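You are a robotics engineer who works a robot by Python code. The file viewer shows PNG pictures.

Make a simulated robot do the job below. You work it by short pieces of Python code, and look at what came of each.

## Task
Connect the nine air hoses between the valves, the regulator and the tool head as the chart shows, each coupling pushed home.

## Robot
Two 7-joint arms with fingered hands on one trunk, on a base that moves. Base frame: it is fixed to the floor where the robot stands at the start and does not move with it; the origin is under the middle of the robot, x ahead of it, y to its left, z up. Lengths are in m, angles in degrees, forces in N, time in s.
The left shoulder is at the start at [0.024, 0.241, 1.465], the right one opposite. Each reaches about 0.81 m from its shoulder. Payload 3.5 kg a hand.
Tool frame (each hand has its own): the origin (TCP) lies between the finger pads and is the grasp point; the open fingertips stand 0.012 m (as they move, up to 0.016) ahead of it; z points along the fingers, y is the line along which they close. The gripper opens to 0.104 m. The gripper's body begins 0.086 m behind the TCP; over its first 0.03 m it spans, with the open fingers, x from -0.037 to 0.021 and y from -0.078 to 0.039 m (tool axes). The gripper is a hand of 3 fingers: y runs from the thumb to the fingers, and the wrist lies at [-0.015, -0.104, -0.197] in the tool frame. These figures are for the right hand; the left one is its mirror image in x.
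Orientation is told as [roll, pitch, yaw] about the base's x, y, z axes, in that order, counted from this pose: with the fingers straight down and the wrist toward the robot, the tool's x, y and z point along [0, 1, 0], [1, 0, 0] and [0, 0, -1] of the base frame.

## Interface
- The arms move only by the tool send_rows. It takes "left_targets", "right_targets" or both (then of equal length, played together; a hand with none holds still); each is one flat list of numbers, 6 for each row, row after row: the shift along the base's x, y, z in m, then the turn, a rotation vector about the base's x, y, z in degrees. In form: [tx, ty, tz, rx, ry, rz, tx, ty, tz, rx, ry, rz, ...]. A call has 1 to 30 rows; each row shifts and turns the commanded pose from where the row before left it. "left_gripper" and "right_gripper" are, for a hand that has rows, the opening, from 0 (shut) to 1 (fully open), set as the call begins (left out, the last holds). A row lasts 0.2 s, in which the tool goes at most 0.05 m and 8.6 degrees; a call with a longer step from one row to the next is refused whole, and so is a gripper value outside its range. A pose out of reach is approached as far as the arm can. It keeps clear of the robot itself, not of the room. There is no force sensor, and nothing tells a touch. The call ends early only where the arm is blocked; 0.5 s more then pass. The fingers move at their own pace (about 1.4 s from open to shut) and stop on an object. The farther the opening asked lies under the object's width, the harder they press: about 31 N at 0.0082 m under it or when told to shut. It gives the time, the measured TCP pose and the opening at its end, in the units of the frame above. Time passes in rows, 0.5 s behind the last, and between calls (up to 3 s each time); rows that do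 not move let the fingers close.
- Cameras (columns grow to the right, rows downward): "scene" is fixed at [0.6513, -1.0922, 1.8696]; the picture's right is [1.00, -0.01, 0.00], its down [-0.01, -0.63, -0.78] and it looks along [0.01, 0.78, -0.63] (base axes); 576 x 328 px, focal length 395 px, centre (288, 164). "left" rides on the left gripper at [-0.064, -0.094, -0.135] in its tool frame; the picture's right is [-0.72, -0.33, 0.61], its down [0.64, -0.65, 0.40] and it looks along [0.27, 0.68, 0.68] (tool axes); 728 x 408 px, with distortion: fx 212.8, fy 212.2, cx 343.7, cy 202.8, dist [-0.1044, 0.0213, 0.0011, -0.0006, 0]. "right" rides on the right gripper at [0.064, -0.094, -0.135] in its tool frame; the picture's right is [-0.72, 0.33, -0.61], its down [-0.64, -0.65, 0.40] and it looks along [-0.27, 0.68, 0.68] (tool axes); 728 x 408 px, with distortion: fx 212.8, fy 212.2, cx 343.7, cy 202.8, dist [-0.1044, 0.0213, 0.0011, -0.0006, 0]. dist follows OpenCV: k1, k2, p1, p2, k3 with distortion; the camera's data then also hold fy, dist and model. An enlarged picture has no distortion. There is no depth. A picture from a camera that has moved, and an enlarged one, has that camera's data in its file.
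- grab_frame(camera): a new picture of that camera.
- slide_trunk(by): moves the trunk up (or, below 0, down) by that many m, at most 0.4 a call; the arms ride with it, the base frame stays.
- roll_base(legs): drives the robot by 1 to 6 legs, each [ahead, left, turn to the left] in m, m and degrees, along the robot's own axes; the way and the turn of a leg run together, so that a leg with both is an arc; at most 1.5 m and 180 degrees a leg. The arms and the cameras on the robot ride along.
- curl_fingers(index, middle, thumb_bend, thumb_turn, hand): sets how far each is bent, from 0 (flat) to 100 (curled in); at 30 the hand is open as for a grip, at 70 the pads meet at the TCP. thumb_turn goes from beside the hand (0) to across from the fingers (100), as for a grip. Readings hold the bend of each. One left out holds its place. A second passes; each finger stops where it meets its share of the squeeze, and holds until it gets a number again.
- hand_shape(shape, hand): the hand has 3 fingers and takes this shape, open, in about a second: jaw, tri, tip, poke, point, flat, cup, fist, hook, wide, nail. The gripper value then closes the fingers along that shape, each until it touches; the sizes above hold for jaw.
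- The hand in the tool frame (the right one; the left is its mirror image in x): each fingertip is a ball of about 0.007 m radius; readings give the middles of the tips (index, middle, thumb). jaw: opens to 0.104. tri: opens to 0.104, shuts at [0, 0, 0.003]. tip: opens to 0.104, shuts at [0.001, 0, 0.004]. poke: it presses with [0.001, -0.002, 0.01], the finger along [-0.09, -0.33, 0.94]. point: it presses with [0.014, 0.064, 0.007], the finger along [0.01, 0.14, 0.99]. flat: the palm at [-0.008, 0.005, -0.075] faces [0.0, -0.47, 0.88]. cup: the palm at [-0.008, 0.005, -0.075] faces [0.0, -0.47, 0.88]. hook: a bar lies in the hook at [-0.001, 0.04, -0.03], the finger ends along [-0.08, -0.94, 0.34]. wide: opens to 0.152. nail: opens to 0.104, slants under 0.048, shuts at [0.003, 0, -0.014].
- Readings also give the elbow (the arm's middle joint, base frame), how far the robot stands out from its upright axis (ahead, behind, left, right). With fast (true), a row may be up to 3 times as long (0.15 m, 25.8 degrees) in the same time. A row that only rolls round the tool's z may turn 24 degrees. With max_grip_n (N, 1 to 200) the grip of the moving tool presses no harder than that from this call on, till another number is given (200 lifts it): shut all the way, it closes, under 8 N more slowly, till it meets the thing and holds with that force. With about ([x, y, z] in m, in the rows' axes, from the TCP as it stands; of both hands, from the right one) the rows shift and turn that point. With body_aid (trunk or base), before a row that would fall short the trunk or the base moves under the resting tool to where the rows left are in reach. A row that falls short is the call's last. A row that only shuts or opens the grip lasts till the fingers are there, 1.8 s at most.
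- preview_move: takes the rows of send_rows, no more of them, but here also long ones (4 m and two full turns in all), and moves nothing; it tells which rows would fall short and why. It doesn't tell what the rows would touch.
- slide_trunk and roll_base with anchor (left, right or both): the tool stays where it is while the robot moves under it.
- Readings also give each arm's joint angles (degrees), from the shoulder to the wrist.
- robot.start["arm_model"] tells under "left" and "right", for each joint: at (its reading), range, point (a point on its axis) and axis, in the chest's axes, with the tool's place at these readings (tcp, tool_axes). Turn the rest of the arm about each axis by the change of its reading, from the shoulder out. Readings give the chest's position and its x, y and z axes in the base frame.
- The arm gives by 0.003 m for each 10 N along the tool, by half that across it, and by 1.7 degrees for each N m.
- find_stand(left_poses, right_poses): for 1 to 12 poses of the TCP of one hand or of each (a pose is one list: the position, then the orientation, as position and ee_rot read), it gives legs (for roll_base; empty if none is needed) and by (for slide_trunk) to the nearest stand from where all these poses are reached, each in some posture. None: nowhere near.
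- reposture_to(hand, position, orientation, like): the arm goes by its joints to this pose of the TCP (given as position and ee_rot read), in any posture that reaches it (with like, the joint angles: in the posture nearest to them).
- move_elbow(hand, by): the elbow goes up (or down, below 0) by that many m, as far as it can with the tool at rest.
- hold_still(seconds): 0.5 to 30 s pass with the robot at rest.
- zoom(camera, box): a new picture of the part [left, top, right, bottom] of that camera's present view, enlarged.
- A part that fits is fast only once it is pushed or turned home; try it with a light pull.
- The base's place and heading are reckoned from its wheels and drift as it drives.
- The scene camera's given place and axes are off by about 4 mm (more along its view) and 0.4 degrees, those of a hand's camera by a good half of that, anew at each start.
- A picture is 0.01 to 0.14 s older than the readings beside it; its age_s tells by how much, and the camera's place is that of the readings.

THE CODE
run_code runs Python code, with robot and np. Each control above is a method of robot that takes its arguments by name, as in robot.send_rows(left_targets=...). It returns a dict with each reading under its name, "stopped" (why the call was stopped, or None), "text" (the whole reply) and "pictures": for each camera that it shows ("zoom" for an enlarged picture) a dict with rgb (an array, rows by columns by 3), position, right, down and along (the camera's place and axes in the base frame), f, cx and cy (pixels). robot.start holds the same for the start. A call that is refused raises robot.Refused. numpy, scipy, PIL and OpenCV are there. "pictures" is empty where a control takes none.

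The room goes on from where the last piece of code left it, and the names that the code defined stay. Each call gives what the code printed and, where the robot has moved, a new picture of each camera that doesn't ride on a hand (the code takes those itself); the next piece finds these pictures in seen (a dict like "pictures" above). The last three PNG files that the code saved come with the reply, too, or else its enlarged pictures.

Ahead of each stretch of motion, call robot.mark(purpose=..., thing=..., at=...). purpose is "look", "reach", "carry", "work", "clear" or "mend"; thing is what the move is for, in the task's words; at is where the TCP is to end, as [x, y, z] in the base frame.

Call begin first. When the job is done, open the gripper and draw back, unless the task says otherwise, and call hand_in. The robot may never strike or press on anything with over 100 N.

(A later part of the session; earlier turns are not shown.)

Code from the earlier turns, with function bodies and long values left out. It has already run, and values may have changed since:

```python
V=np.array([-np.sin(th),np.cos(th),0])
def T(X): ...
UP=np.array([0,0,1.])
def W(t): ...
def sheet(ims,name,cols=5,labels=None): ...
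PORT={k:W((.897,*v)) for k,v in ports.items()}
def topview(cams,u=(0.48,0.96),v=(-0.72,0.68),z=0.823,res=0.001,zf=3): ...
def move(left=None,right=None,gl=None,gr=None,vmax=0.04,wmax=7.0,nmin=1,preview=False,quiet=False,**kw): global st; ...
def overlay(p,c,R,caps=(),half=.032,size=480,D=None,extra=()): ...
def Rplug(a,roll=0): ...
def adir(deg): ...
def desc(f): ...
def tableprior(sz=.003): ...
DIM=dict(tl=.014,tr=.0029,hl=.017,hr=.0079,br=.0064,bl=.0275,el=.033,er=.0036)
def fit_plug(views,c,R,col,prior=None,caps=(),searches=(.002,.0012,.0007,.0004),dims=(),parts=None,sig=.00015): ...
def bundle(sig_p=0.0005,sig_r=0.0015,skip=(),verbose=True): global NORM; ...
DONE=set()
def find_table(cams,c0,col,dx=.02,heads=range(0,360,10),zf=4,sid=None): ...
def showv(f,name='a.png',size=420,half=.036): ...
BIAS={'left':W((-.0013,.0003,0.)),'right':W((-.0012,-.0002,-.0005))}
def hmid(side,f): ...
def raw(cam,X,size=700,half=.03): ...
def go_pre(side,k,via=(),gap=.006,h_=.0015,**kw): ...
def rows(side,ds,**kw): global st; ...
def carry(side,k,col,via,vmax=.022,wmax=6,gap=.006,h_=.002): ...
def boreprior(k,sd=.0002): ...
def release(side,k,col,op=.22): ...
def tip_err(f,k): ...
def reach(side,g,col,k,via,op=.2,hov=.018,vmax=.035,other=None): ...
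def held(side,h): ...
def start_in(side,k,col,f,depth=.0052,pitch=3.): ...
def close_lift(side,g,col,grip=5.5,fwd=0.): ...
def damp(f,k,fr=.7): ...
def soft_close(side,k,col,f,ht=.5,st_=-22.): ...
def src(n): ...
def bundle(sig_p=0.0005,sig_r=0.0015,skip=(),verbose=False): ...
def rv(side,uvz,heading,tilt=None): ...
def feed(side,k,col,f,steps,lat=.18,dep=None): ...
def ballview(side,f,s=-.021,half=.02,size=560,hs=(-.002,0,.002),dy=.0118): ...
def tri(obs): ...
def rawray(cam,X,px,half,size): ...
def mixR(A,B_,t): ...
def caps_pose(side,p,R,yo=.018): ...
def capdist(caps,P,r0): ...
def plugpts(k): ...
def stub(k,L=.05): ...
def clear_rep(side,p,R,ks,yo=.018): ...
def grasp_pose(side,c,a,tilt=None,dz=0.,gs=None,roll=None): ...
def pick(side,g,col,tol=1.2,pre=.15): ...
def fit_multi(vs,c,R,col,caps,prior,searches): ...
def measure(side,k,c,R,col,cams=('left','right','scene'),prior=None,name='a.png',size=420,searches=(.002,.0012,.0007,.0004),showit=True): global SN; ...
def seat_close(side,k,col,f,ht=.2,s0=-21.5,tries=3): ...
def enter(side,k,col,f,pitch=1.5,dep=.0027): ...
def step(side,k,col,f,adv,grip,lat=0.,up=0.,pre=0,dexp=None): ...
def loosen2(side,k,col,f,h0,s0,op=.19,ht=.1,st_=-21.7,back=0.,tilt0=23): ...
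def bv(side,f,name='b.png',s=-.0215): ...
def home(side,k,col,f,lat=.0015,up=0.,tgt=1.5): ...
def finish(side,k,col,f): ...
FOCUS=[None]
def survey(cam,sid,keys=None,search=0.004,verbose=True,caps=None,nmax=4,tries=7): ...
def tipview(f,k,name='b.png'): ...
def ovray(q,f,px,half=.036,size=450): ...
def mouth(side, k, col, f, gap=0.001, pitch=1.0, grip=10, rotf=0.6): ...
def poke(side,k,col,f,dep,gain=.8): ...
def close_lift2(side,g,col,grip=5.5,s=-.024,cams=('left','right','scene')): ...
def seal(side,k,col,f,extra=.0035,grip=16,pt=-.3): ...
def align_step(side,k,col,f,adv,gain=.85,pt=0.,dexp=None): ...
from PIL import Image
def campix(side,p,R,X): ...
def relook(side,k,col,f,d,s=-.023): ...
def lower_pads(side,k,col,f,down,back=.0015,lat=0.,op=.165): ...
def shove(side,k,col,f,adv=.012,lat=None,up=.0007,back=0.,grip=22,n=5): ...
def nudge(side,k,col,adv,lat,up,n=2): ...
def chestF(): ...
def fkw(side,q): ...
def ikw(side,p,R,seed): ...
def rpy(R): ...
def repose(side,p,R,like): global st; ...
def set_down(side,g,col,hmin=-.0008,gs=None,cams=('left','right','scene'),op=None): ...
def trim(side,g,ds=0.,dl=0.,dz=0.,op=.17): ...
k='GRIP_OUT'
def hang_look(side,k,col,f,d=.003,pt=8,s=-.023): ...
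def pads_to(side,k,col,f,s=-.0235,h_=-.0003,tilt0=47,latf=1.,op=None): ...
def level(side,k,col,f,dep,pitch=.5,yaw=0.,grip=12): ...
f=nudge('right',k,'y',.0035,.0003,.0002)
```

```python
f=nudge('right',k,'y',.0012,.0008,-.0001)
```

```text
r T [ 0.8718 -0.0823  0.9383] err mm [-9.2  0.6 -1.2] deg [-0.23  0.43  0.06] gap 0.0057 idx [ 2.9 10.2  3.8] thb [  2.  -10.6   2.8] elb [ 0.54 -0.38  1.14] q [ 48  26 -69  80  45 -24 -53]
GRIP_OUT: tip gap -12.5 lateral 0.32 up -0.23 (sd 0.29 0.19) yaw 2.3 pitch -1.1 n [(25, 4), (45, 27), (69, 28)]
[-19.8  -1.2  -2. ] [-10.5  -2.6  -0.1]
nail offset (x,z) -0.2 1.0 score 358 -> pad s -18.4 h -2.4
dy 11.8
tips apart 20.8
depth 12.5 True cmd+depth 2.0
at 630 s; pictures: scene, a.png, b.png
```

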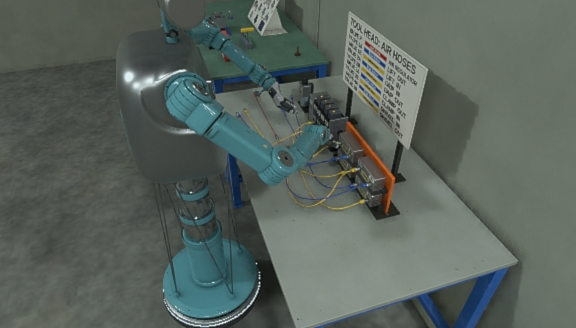

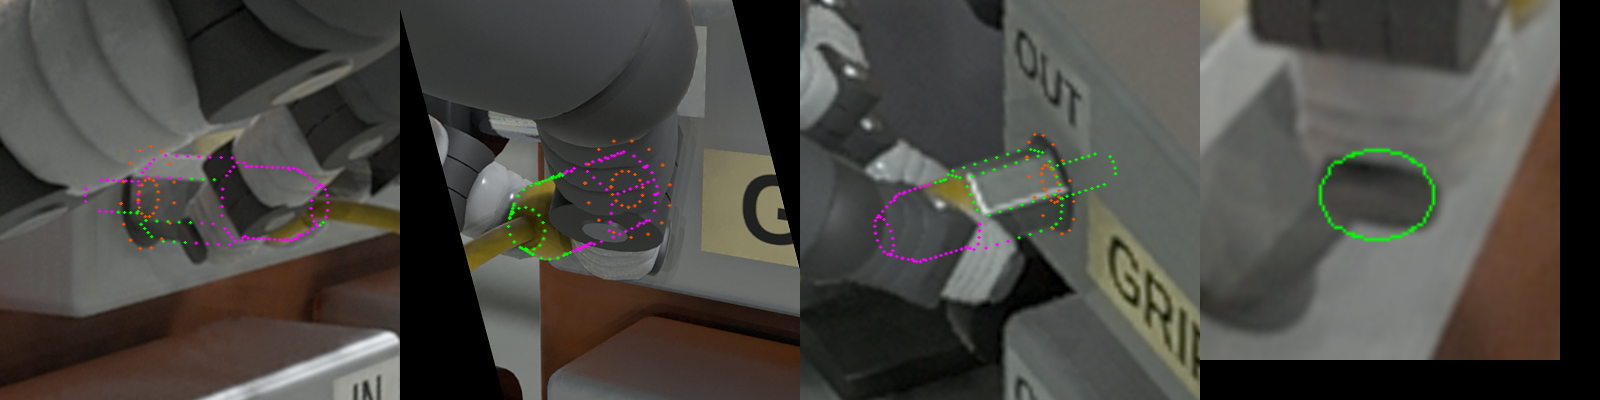

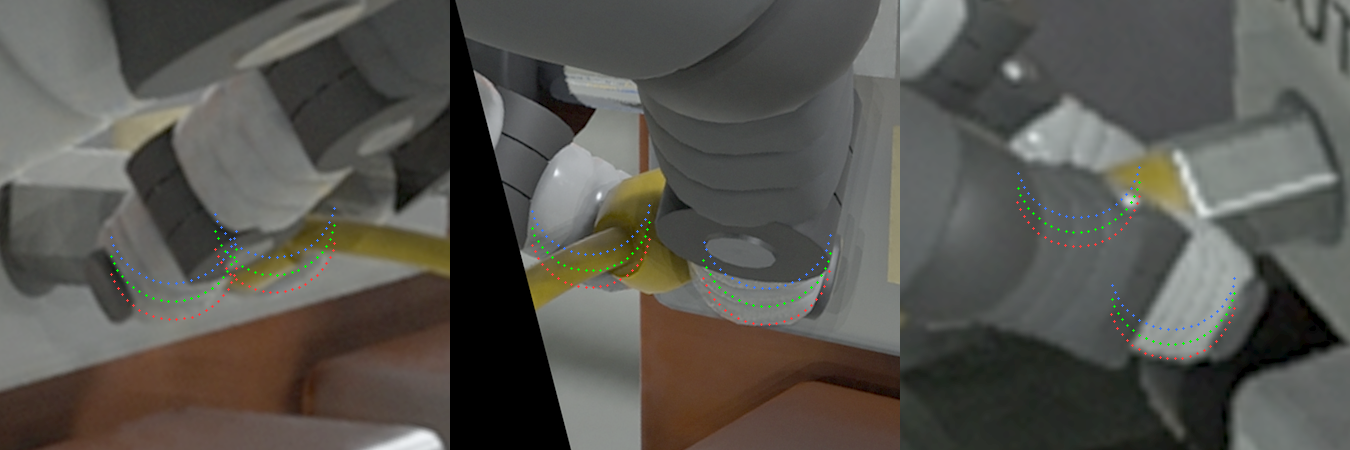

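```python
ims=[np.clip(255*(raw(c_,PORT[kk]-NORM*.008,size=400,half=.016)/255.)**.7,0,255).astype(np.uint8) for c_ in ('scene','left') for kk in (k,'GRIP_IN')]
sheet(ims,'b.png',4)
f2=measure('right',k,PORT[k]+NORM*(.0137-DIM['tl']),f['R'],'y',prior=boreprior(k,.0003),searches=(.0008,.0005,.0004),size=450)
```

```text
GRIP_OUT: tip gap -13.0 lateral 0.32 up -0.22 (sd 0.28 0.18) yaw 1.7 pitch -0.7 n [(20, 7), (44, 21), (71, 37)]
at 630 s; pictures: b.png, a.png
```

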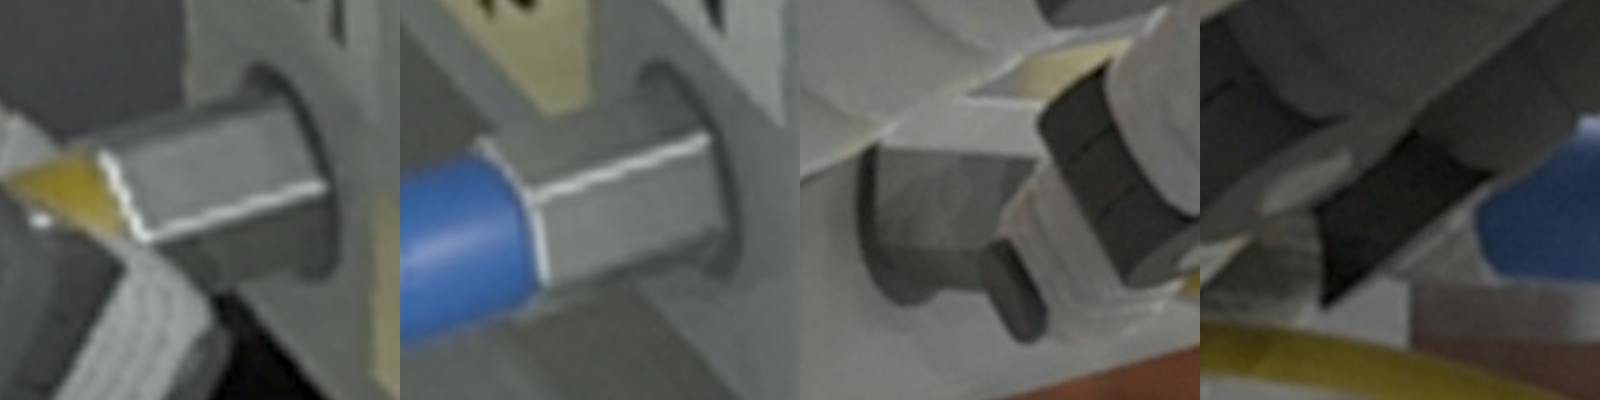

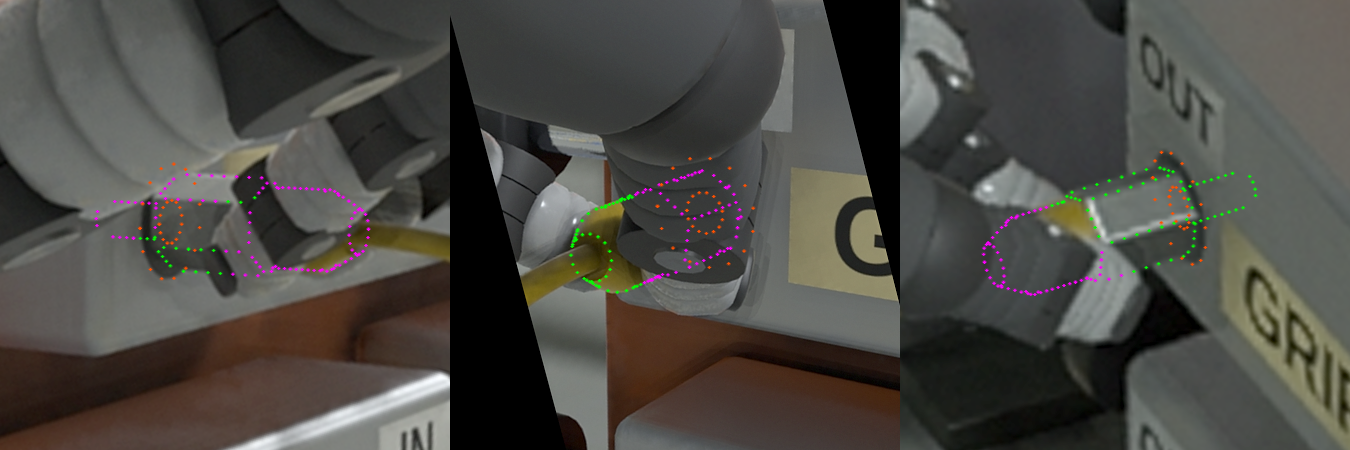

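```python
f,w=finish('right',k,'y',f2)
print(DONE, w is not None)
ims=[np.clip(255*(raw(c_,PORT[kk]-NORM*.008,size=400,half=.016)/255.)**.7,0,255).astype(np.uint8) for c_,kk in (('scene',k),('scene','GRIP_IN'),('left',k))]
sheet(ims,'b.png',4)
```

```text
r T [ 0.8685 -0.0831  0.9338] err mm [ 1.  -3.1 -5.7] deg [-0.53  0.33 -0.44] gap 0.0044 idx [2.4 1.3 1.2] thb [ 0.1 -6.   0.8] elb [ 0.53 -0.38  1.13] q [ 46  26 -67  82  41 -25 -51]
GRIP_OUT: tip gap -12.7 lateral -0.74 up -1.47 (sd 0.30 0.23) yaw -3.0 pitch -8.1 n [(30, 15), (9, 0), (91, 41)]
[-21.6  -4.5  -9.5] [-23.9  -1.7  -3.8]
nail offset (x,z) 3.0 -3.2 score 360 -> pad s -26.9 h -10.6
after pull 12.7
{'CLAMP_IN', 'CLAMP_OUT', '4B', 'LIFT_OUT', '1B', 'LIFT_IN', 'SWIVEL_IN', 'GRIP_IN', '2B', 'SWIVEL_OUT', '4A'} False
at 631 s; pictures: scene, a.png, b.png
```

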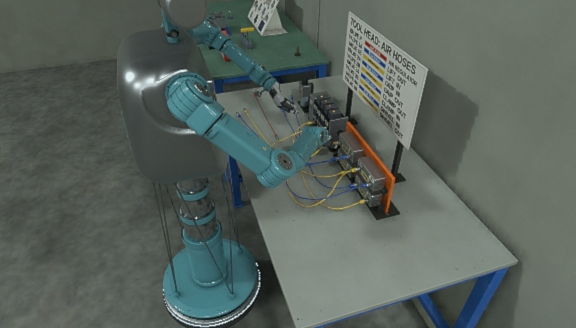

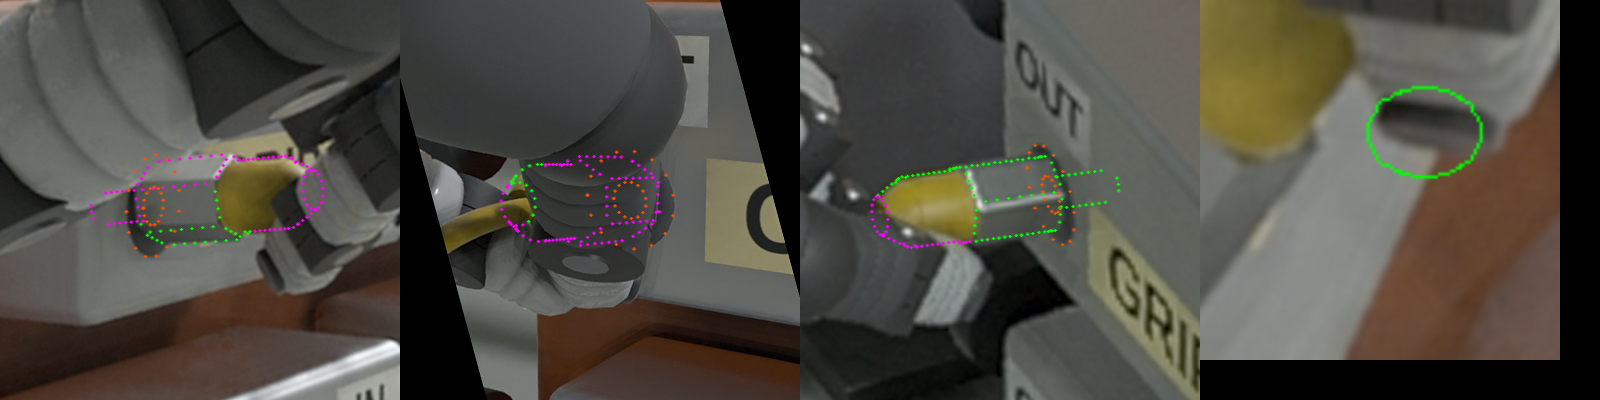

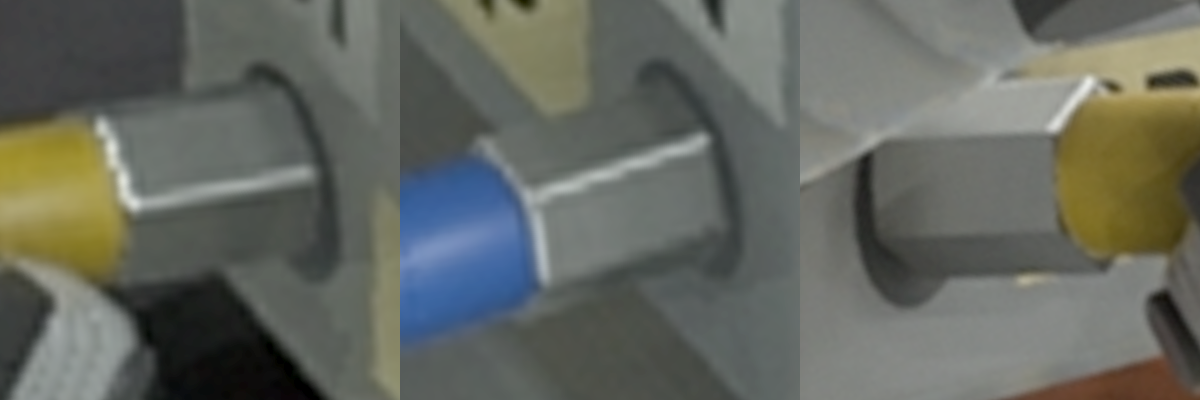

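```python
rows('right',[np.zeros(3)],right_gripper=.2,max_grip_n=200)
f=relook('right',k,'y',f,.0133)
ims=[np.clip(255*(raw(c_,PORT[kk]-NORM*.008,size=400,half=.016)/255.)**.7,0,255).astype(np.uint8) for c_,kk in (('scene',k),('scene','GRIP_IN'),('left',k))]
sheet(ims,'c.png',4)
```

```text
r T [ 0.8666 -0.0798  0.9389] err mm [-0.9  0.2 -0.6] deg [-0.03  0.03 -0.24] gap 0.0206 idx [-0.1 17.7  3.9] thb [  0.  -19.2   2.9] elb [ 0.54 -0.38  1.13] q [ 46  26 -67  82  41 -26 -50]
GRIP_OUT: tip gap -13.3 lateral -0.07 up -0.12 (sd 0.21 0.15) yaw -0.6 pitch -1.2 n [(26, 18), (60, 30), (83, 31)]
[-25.2  -0.7  -1.2] [-24.7  -0.8  -0.5]
nail offset (x,z) -1.6 0.2 score 364 -> pad s -24.9 h -0.4
dy 18.2
tips apart 36.9
depth 13.3 False
at 632 s; pictures: scene, a.png, b.png, c.png
```

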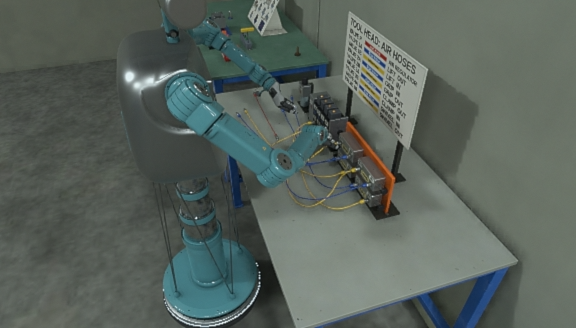

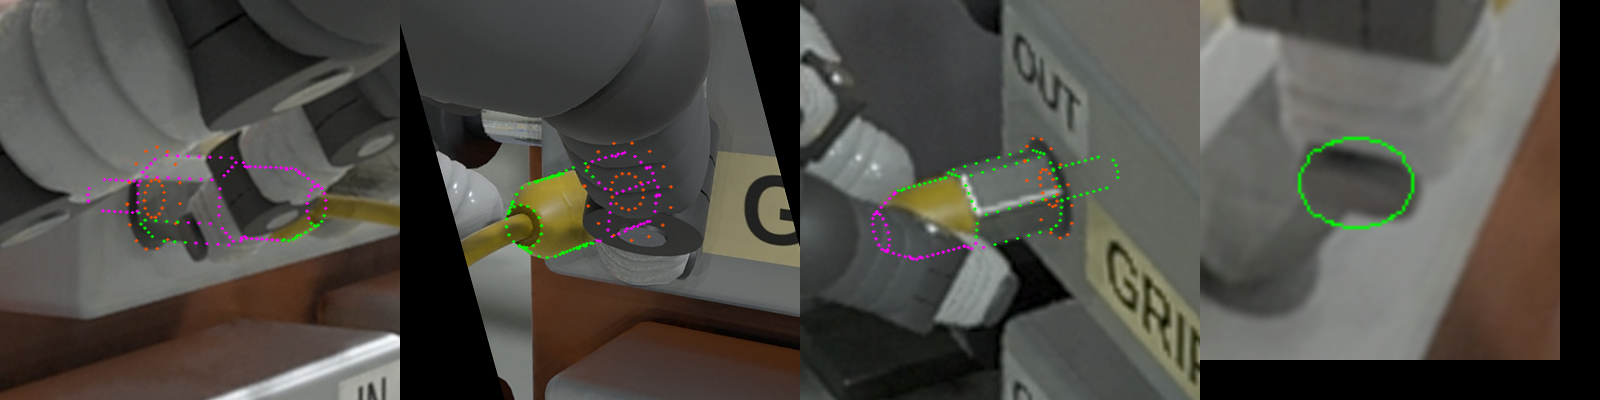

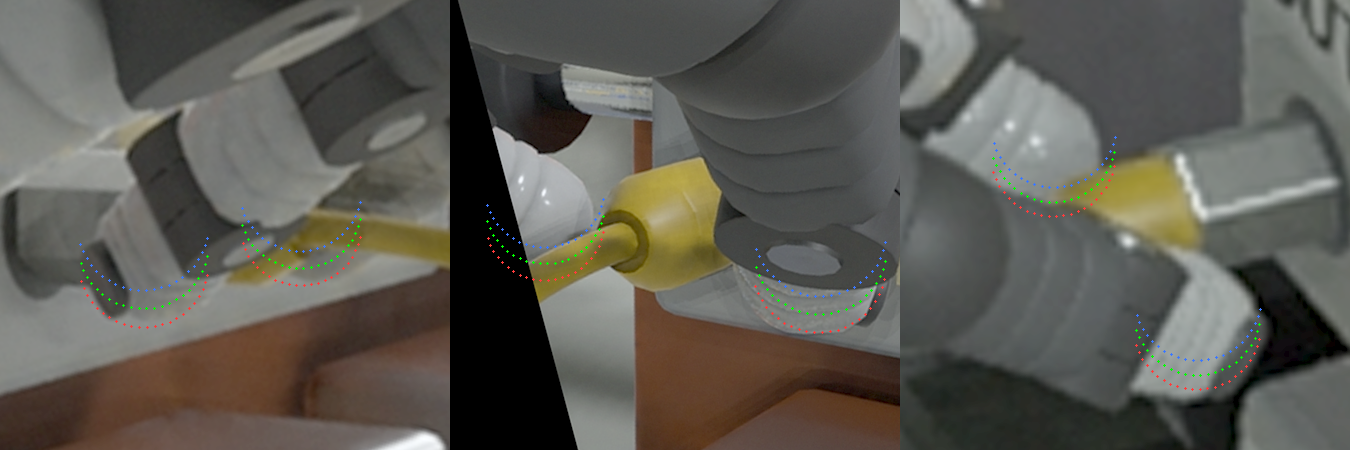

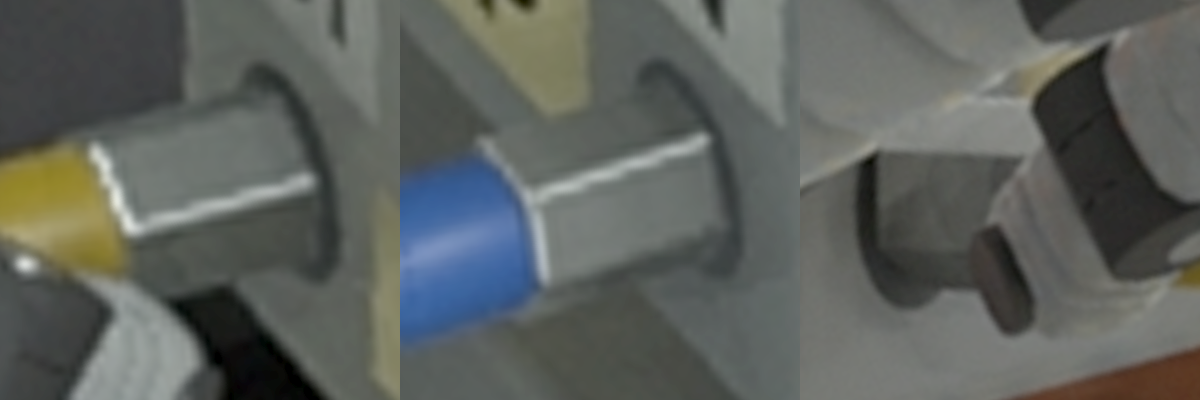

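```python
rows('right',[UP*.0016+NORM*.003-V*.001])
rows('right',[np.zeros(3)]*3,right_gripper=0.,max_grip_n=15)
rows('right',[-NORM*.002+V*.0003,-NORM*.002+V*.0003,np.zeros(3)])
f=relook('right',k,'y',f,.0133)
ims=[np.clip(255*(raw(c_,PORT[kk]-NORM*.008,size=400,half=.016)/255.)**.7,0,255).astype(np.uint8) for c_,kk in (('scene',k),('scene','GRIP_IN'),('left',k))]
sheet(ims,'c.png',4)
```

```text
r T [ 0.8693 -0.0812  0.941 ] err mm [-1.2 -0.1 -0.1] deg [-0.13  0.03 -0.24] gap 0.0206 idx [-0.1 17.7  3.9] thb [  0.  -19.2   2.9] elb [ 0.54 -0.38  1.13] q [ 47  26 -67  82  42 -25 -51]
r T [ 0.8691 -0.0806  0.9408] err mm [-1.3  0.4 -0.3] deg [-0.23  0.03 -0.04] gap 0.0063 idx [0.8 9.8 3.7] thb [ -0.9 -10.6   2.1] elb [ 0.54 -0.38  1.13] q [ 47  26 -68  82  42 -25 -51]
r T [ 0.8691 -0.0815  0.9412] err mm [ 2.6 -1.1  0.1] deg [-0.23 -0.17 -0.25] gap 0.0065 idx [0.8 9.8 3.7] thb [ -0.9 -11.2   2.5] elb [ 0.54 -0.38  1.13] q [ 47  26 -67  82  41 -26 -50]
GRIP_OUT: tip gap -13.0 lateral 0.23 up 0.03 (sd 0.21 0.15) yaw 1.7 pitch -0.8 n [(44, 25), (46, 20), (67, 22)]
[-22.7  -0.9   0.9] [-25.4   0.1   1.2]
nail offset (x,z) -1.4 0.2 score 351 -> pad s -21.5 h 1.8
dy 11.8
tips apart 21.1
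depth 13.0 True
at 635 s; pictures: scene, a.png, b.png, c.png
```

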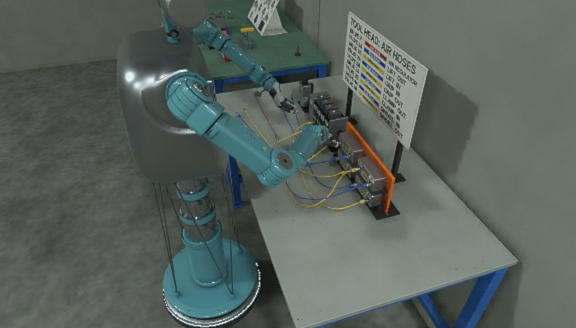

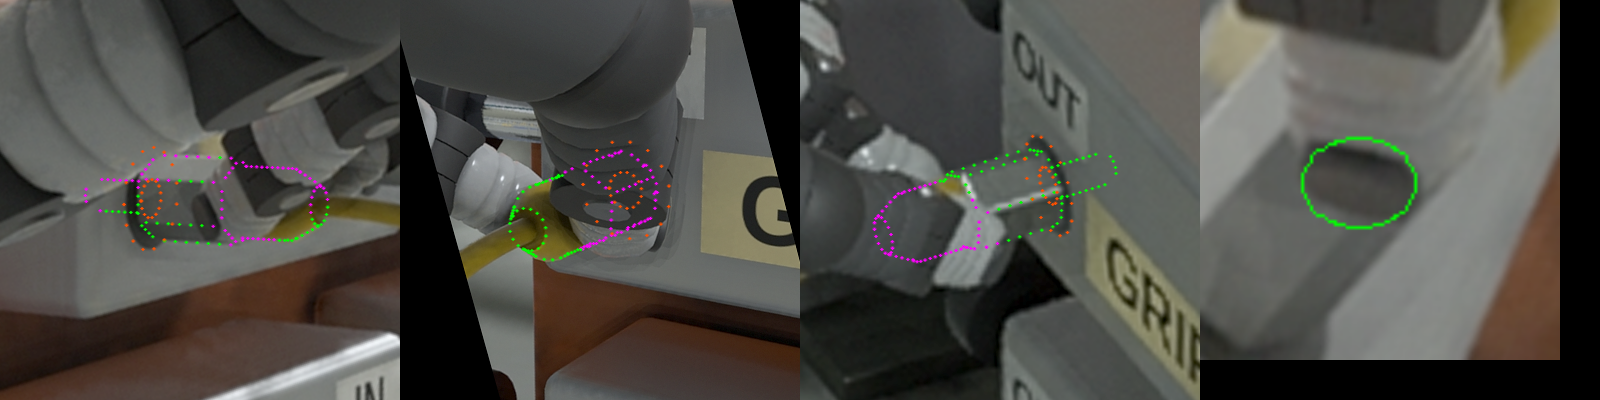

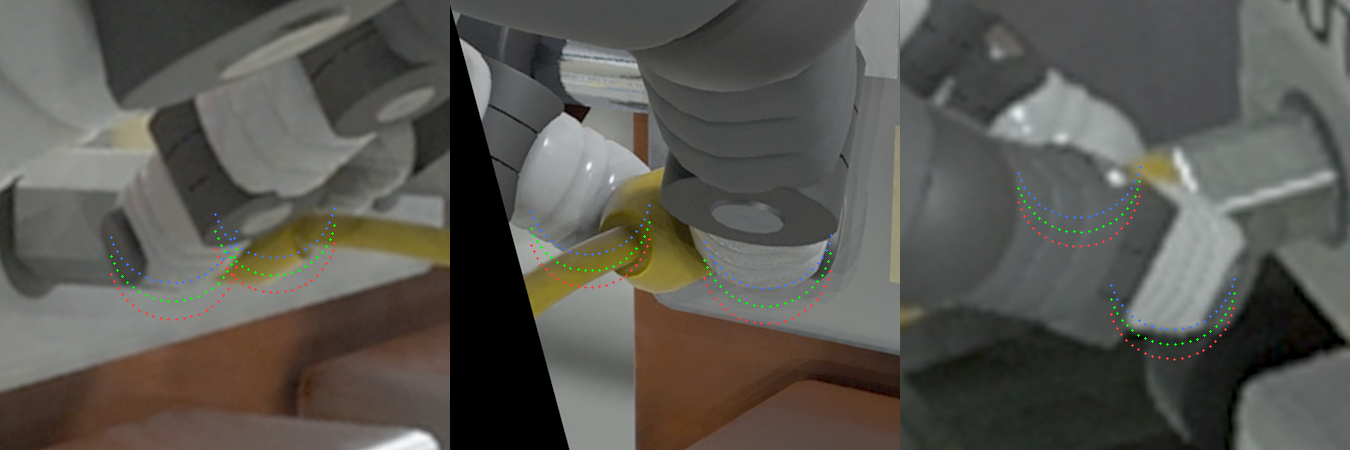

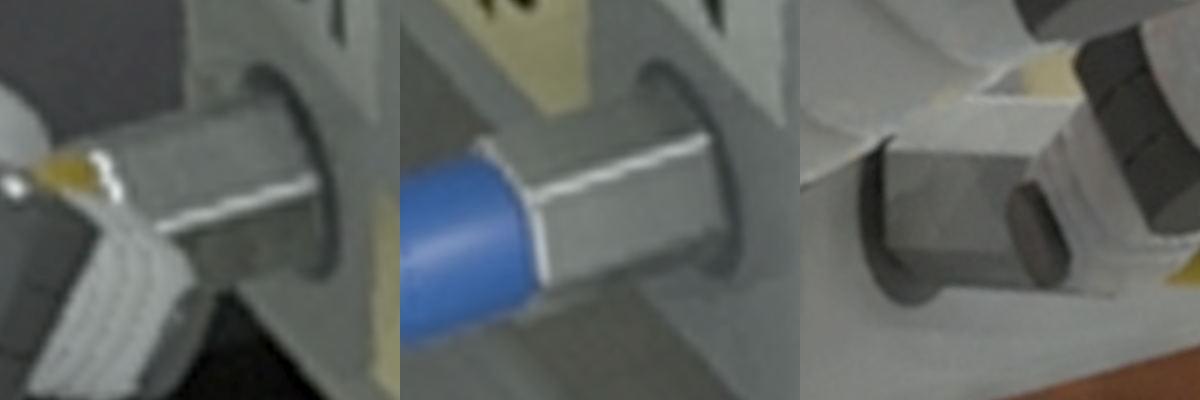

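```python
DONE.add('GRIP_OUT'); w=release('right',k,'y',op=.2)
for uvz,hh,tl in [((.80,-.09,.99),8,55),((.79,-.09,.99),8,60),((.78,-.10,.985),8,58),((.78,-.07,.99),5,58),((.80,-.12,.99),10,58),((.78,-.14,.98),10,58)]:
    p_,R_=rv('right',uvz,hh,tl)
    print(uvz,hh,tl,[campix('right',p_,R_,X)[:3] for X in (W((.62,.44,.827)),W((.578,.42,.827)),PORT['3B']-NORM*.01,PORT['3A']-NORM*.01,PORT['1A']-NORM*.01)],campix('right',p_,R_,PORT['3B'])[3])
tv=topview(['scene'],u=(0.48,0.96),v=(-0.4,0.68),res=.0008,zf=3)
Image.fromarray(tv[0]).save('c.png')
```

```text
(0.8, -0.09, 0.99) 8 55 [(array([352.,  27.]), 134, 0.67), (array([353.,   5.]), 154, 0.66), (array([303., 177.]), 51, 0.42), (array([329., 185.]), 26, 0.4), (array([344., 165.]), 30, 0.48)] [ 0.67 -0.2   1.01]
(0.79, -0.09, 0.99) 8 60 [(array([356.,  25.]), 134, 0.67), (array([358.,   3.]), 154, 0.65), (array([298., 175.]), 56, 0.42), (array([324., 184.]), 30, 0.4), (array([338., 165.]), 34, 0.48)] [ 0.66 -0.2   1.  ]
(0.78, -0.1, 0.985) 8 58 [(array([356.,  33.]), 127, 0.68), (array([358.,  12.]), 145, 0.66), (array([304., 180.]), 48, 0.43), (array([329., 189.]), 23, 0.42), (array([343., 169.]), 28, 0.49)] [ 0.65 -0.21  1.  ]
(0.78, -0.07, 0.99) 5 58 [(array([353.,  18.]), 142, 0.64), (array([354.,  -5.]), 163, 0.63), (array([296., 181.]), 54, 0.41), (array([323., 190.]), 27, 0.39), (array([339., 167.]), 32, 0.46)] [ 0.64 -0.18  1.01]
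(0.8, -0.12, 0.99) 10 58 [(array([357.,  33.]), 126, 0.7), (array([359.,  13.]), 144, 0.69), (array([306., 171.]), 53, 0.44), (array([331., 179.]), 29, 0.43), (array([344., 162.]), 33, 0.5)] [ 0.67 -0.24  1.01]
(0.78, -0.14, 0.98) 10 58 [(array([360.,  43.]), 116, 0.72), (array([362.,  25.]), 132, 0.7), (array([313., 176.]), 43, 0.46), (array([337., 184.]), 21, 0.45), (array([348., 168.]), 25, 0.53)] [ 0.65 -0.26  1.  ]
at 637 s; pictures: scene, c.png
```

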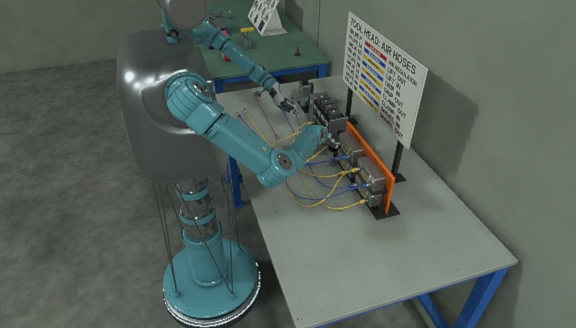

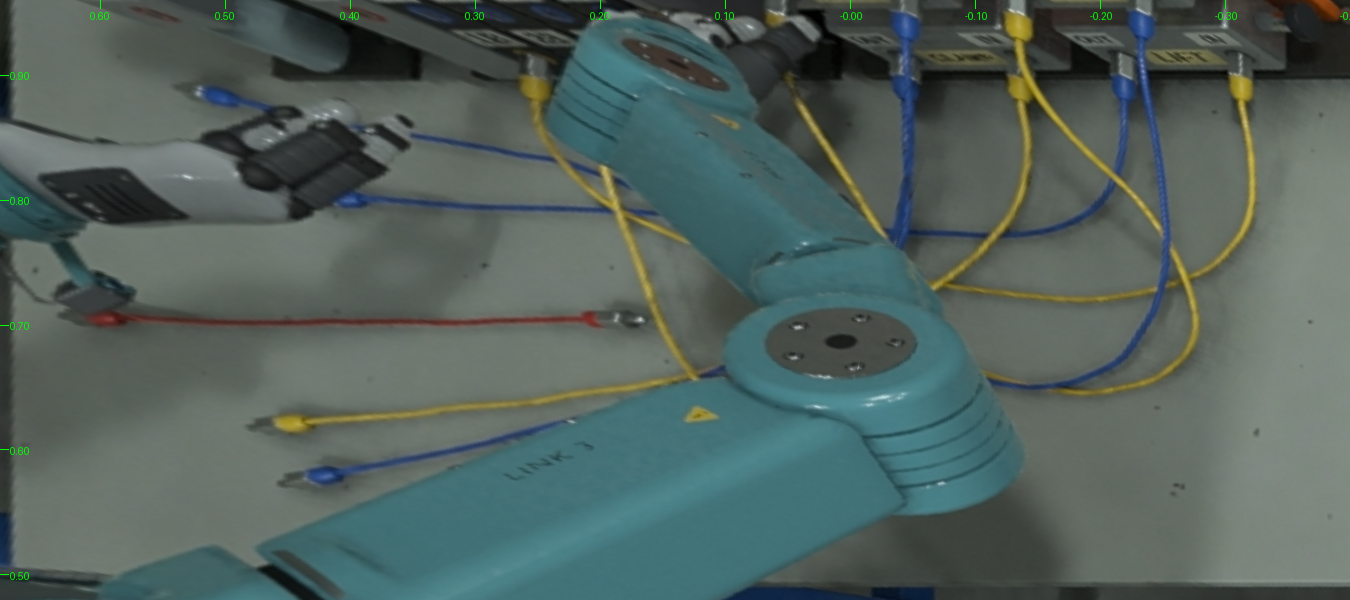

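```python
k='3B'; FOCUS[0]=k
g=find_table(['scene'],W((.621,.44,.8265)),'y',dx=.02,heads=range(70,120,10),zf=6)
gb=find_table(['scene'],W((.579,.415,.8265)),'b',dx=.02,heads=range(70,120,10),zf=6)
sheet([overlay(x['vs'][0],x['c'],x['R'],x['caps'],size=400,half=.036) for x in (g,gb)],'a.png',2)
for tl in (50,54,57):
    TILT=tl
    pg,Rg=grasp_pose('left',g['c'],g['R'][:,0]); cp=caps_pose('left',pg,Rg,.018)
    Pb=np.array([gb['c']-gb['R'][:,0]*t for t in np.arange(-.005,.031,.002)]); Ph=np.array([gb['c']-gb['R'][:,0]*t for t in np.arange(.031,.12,.004)])-UP*.003
    low=min(min(a[2],b[2])-r for a,b,r in cp[1:])
    wp=go_pre('left',k,gap=.007,h_=.0015)
    print(tl,'blue plug',capdist(cp,Pb,.007),'hose',capdist(cp,Ph,.002),'low %.4f'%low)
    print('   ',clear_rep('left',wp[-1][0]+BIAS['left']+NORM*.021,wp[-1][1],['2B','4B','4A'],.012).replace('np.float64',''))
    print('   open',clear_rep('left',wp[-1][0]+BIAS['left']+NORM*.021,wp[-1][1],['2B','4B','4A'],.017).replace('np.float64',''))
TILT=50
```

```text
coarse 8.8 c [0.6224 0.4703 0.8265] head 95.9 pitch 0.1 roll 2.2 n [(119, 68)] sd [0.2  0.78 0.4 ]
coarse 10.9 c [0.5784 0.4458 0.8264] head 101.0 pitch -0.4 roll 1.3 n [(121, 73)] sd [0.23 0.75 0.4 ]
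50 blue plug (np.float64(2.9), 1) hose (np.float64(11.9), 1) low 0.8218
    2B plug ((10.5), 1) hose ((12.8), 1) 4B plug ((10.8), 4) hose ((13.8), 4) 4A plug ((6.8), 8) hose ((-0.4), 8) face 16
   open 2B plug ((7.2), 1) hose ((9.2), 1) 4B plug ((6.6), 4) hose ((9.7), 4) 4A plug ((6.8), 8) hose ((-0.4), 8) face 16
54 blue plug (np.float64(2.0), 1) hose (np.float64(10.5), 1) low 0.8218
    2B plug ((10.3), 1) hose ((11.9), 1) 4B plug ((10.6), 4) hose ((13.1), 4) 4A plug ((9.6), 8) hose ((0.2), 8) face 16
   open 2B plug ((7.0), 1) hose ((8.3), 1) 4B plug ((6.5), 4) hose ((9.3), 4) 4A plug ((9.6), 8) hose ((0.2), 8) face 16
57 blue plug (np.float64(1.3), 1) hose (np.float64(9.5), 1) low 0.8218
    2B plug ((10.2), 1) hose ((11.1), 1) 4B plug ((10.5), 4) hose ((12.0), 5) 4A plug ((11.7), 8) hose ((0.7), 8) face 16
   open 2B plug ((6.8), 1) hose ((7.7), 1) 4B plug ((6.3), 4) hose ((8.8), 4) 4A plug ((11.7), 8) hose ((0.7), 8) face 16
at 637 s; pictures: a.png
```

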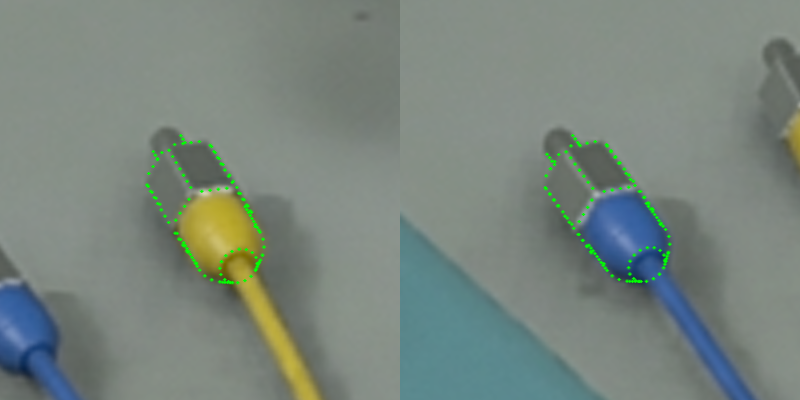

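```python
TILT=54
other=[w[0],rv('right',(.83,-.10,.985),4,50),rv('right',(.775,-.155,.995),13,55)]
via=[rv('left',(.74,.29,.965),25,54),rv('left',(.65,.41,.91),80,54)]
pg,Rg=grasp_pose('left',g['c'],g['R'][:,0]); pg=pg-BIAS['left']
r=move(left=via+[(pg+UP*.036,Rg),(pg+UP*.022,Rg)],right=other,vmax=.03,preview=True)
if 'fall short' not in r['text']:
    g0=g; g=reach('left',g0,'y',k,via,op=.19,hov=.022,vmax=.03,other=other)
```

```text
17 rows; every row is in reach
left fingertips at the last pose, as now bent (base frame): [[0.483, 0.62, 0.851], [0.475, 0.578, 0.888], [0.448, 0.604, 0.851]]
right fingertips at the last pose, as now bent (base frame): [[0.779, 0.098, 0.993], [0.758, 0.059, 1.03], [0.797, 0.067, 0.993]]
l T [0.6253 0.4444 0.8533] err mm [-2.6  1.4 -0.4] deg [ 0.2   0.02 -0.16] gap 0.0165 idx [-0.5 17.   4.5] thb [ -0.1 -18.3   3.4] elb [0.28 0.36 1.07] q [-14  32 -16 102 -41 -68  29]
r T [ 0.7753 -0.1554  0.9965] err mm [ 0.3 -0.4  1.5] deg [ 0.12 -0.07  0.1 ] gap 0.0213 idx [-1.  18.3  3.9] thb [  0.3 -17.4   3. ] elb [ 0.48 -0.5   1.2 ] q [ 50  55 -78 110  57 -12 -64]
c [0.6206 0.4682 0.8275] head 98.6 pitch 0.3 roll 2.2 n [(105, 50), (102, 35), (95, 24)] sd [0.13 0.13 0.13] [array([-21.6, -18.2,  23.1]), array([-20.5,  17.1,  23.5])]
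[-22.   -0.9  23.6] [-21.3  -0.4  23.2]
at 641 s; pictures: scene, a.png
```

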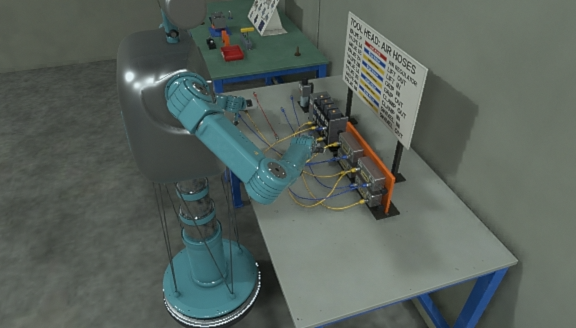

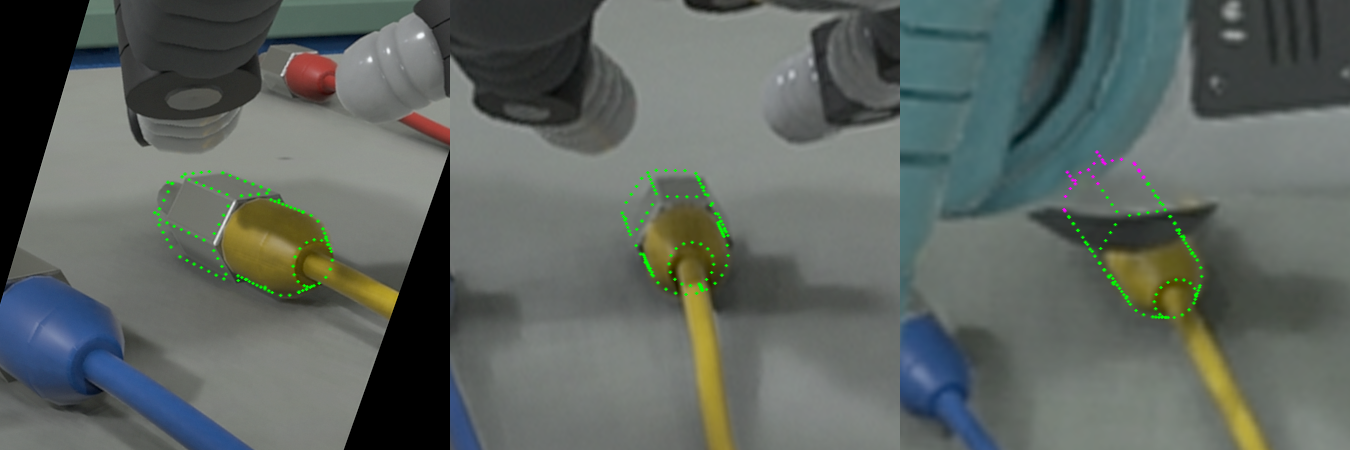

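```python
def refit(side,g,col,heads,cams=(0,1),sz=.0006):
    vs=[g['vs'][i] for i in cams]; mid=g['c']-g['R'][:,0]*.023; out=[]
    for hh in heads:
        R=Rplug(adir(hh)); h=fit_plug(vs,mid+R[:,0]*.023,R,col,tableprior(sz),caps=g['caps'],searches=(.0012,.0007,.0004)); h['vs']=vs; h['caps']=g['caps']; h['p']=vs[0]
        print(hh,desc(h),hmid(side,h)); out.append(h)
    return out
hs=refit('left',g,'y',(90,93,96))
sheet([overlay(q,x['c'],x['R'],x['caps'],size=400,half=.03) for x in hs[:2] for q in x['vs']],'a.png',4)
```

```text
90 c [0.6226 0.4669 0.827 ] head 93.6 pitch -1.2 roll 0.1 n [(102, 73), (96, 38)] sd [0.1  0.12 0.09] [-20.4  -0.3  23.2]
93 c [0.6227 0.4669 0.827 ] head 93.4 pitch -1.3 roll -0.2 n [(102, 71), (96, 45)] sd [0.07 0.11 0.09] [-20.4  -0.3  23.2]
96 c [0.6225 0.467  0.827 ] head 94.0 pitch -1.2 roll 0.3 n [(102, 66), (96, 39)] sd [0.11 0.12 0.09] [-20.5  -0.3  23.3]
at 641 s; pictures: a.png
```

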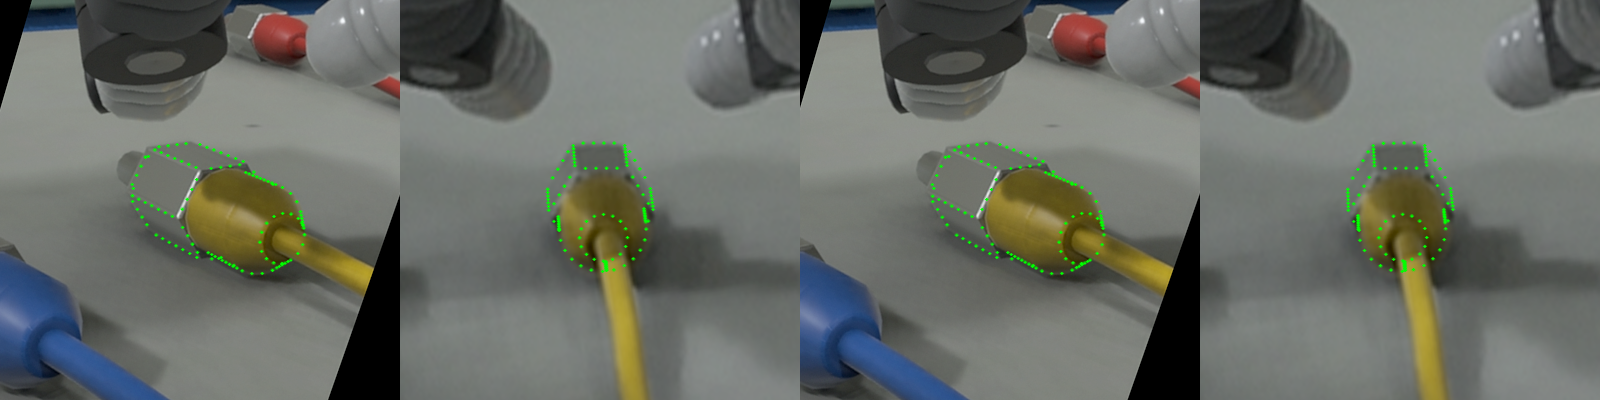

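```python
g0=hs[1]
g=set_down('left',g0,'y',hmin=-.0008,cams=('left','right'))
showv(g,'a.png',size=450); bv('left',g,s=-.024)
```

```text
shift [ -0.1  -4.1 -23.9]
l T [0.6256 0.4407 0.8292] err mm [-2.1  1.9 -0.5] deg [0.3  0.02 0.04] gap 0.0165 idx [-0.5 17.   4.5] thb [  0.9 -17.1   2.6] elb [0.28 0.35 1.07] q [-14  31 -17  97 -45 -64  33]
c [0.6219 0.4703 0.8258] head 96.8 pitch -0.4 roll 2.3 n [(53, 29), (92, 40)] sd [0.15 0.13 0.16] [array([-27.5, -17.4,   0.4]), array([-26.2,  16.7,   2.1])]
open [-28.1   0.5   1. ] [-27.    0.4   0.5]
dy 16.4
at 642 s; pictures: scene, a.png, b.png
```

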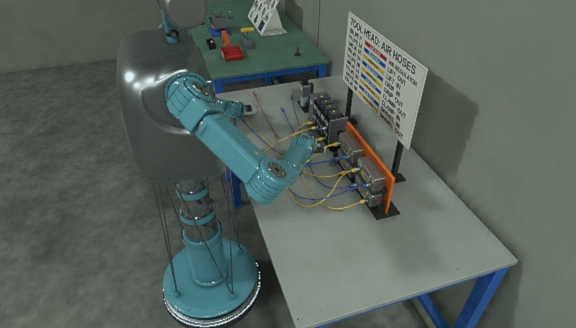

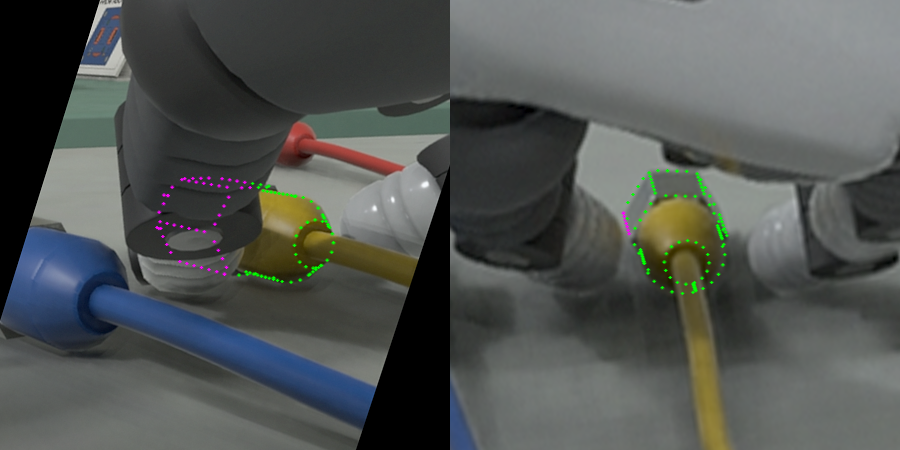

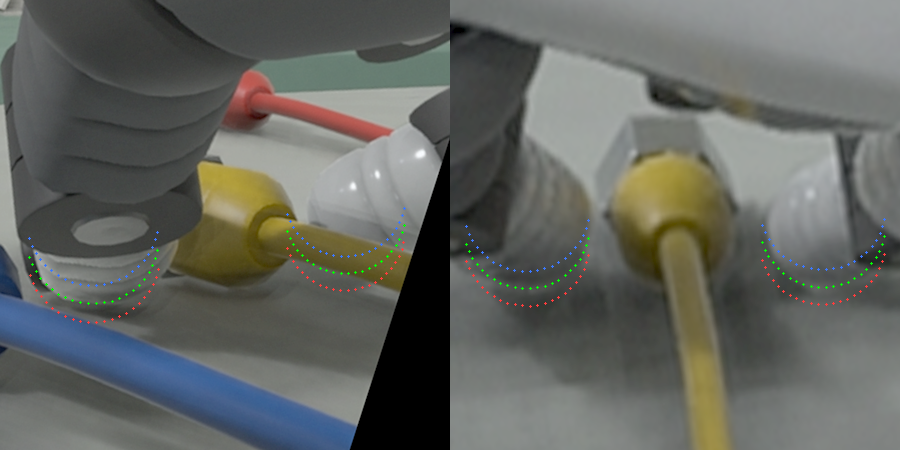

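```python
trim('left',g0,ds=.002,dl=-.0002,dz=.0,op=.17)
gm=dict(c=(g['c']+g0['c'])/2,R=g0['R'])
h=close_lift2('left',gm,'y',cams=('left','right'))
```

```text
l T [0.6241 0.4419 0.8295] err mm [-3.7  1.1 -0.2] deg [0.2  0.01 0.04] gap 0.0156 idx [ 0.6 16.7  4. ] thb [  0.9 -17.1   2.6] elb [0.28 0.36 1.07] q [-14  31 -17  97 -44 -63  33]
l T [0.6241 0.4424 0.8296] err mm [-3.6  1.6 -0.1] deg [0.3  0.02 0.04] gap 0.0091 idx [-0.4 11.   3.3] thb [ -0.5 -13.4   2.8] elb [0.28 0.36 1.07] q [-14  31 -17  97 -44 -63  33]
l T [0.6249 0.4421 0.8434] err mm [-2.9  1.3 -0.3] deg [0.2  0.01 0.04] gap 0.0086 idx [-0.4 11.   3.3] thb [ -0.5 -13.4   2.8] elb [0.28 0.36 1.08] q [-15  32 -16 100 -43 -65  30]
c [0.627  0.4689 0.8385] head 89.7 pitch -2.3 roll -17.8 n [(55, 26), (70, 39)] sd [0.08 0.13 0.2 ] [array([-23.8,  -8.9,   1.9]), array([-25.8,  15.4,   1.6])]
tips apart 24.4
c [0.627  0.4689 0.8386] head 89.6 pitch -2.0 roll -18.0 n [(55, 29), (71, 39)] sd [0.08 0.13 0.22] [-24.6   2.    1.6] [-24.1   2.9   1.3] True
dy 12.2
at 645 s; pictures: scene, a.png, b.png
```

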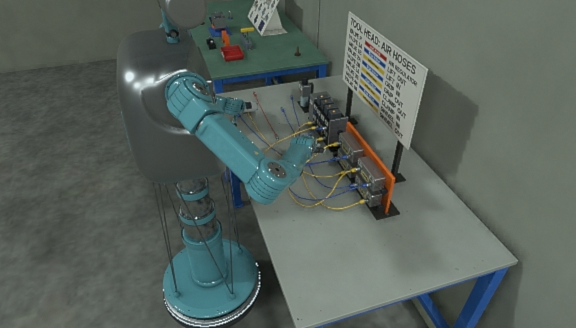

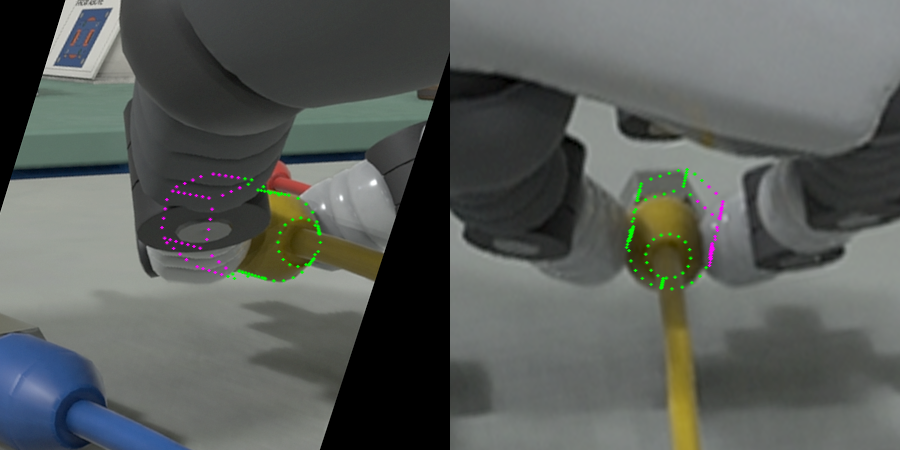

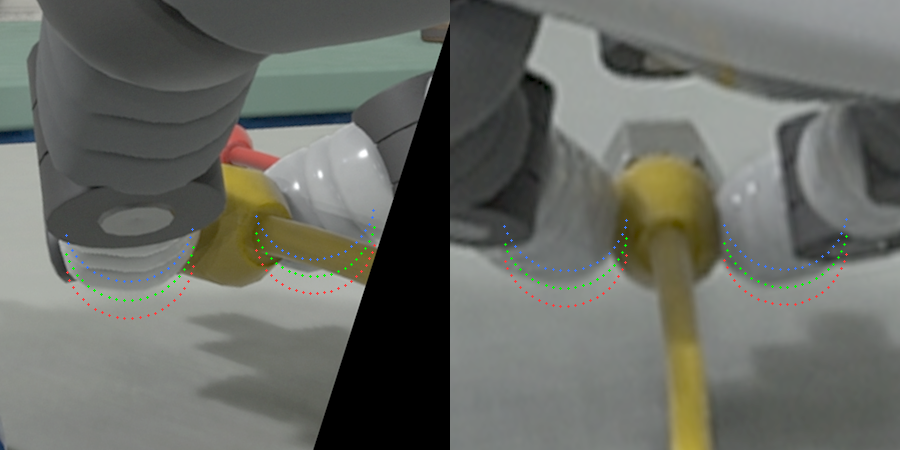

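```python
via=[rv('left',(.63,.415,.885),86),rv('left',(.66,.31,.93),52),rv('left',(.715,.185,.935),14),rv('left',(.785,.122,.895),0)]
wp=go_pre('left',k,via=via,gap=.0075,h_=.001)
for w_ in wp[-3:]: print(clear_rep('left',w_[0]+BIAS['left'],w_[1],['2B','4B','4A'],.012).replace('np.float64',''))
r=move(left=wp,vmax=.017,wmax=4.2,preview=True)
if 'fall short' not in r['text']:
    f=carry('left',k,'y',via,vmax=.017,wmax=4.2,h_=.001,gap=.0075)
    print(held('left',None)); bv('left',f,s=-.024)
```

```text
2B plug ((78.0), 0) hose ((46.8), 0) 4B plug ((82.1), 3) hose ((53.6), 3) 4A plug ((78.6), 3) hose ((40.7), 3) face 102
2B plug ((29.8), 0) hose ((16.3), 1) 4B plug ((28.7), 3) hose ((16.5), 4) 4A plug ((38.1), 8) hose ((-1.5), 8) face 49
2B plug ((22.6), 0) hose ((13.3), 1) 4B plug ((21.6), 3) hose ((14.3), 4) 4A plug ((27.7), 8) hose ((-1.1), 8) face 37
Traceback (most recent call last):
  File "code372", line 5, in <module>
    r=move(left=wp,vmax=.017,wmax=4.2,preview=True)
  File "code15", line 37, in move
    r=robot.preview_move(**a); print(len(next(iter(out.values()))[0]),'rows;',r['text']); return r
Refused: targets must be a list of 6 to 180 entries
at 645 s; pictures: none, as the robot has not moved
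```

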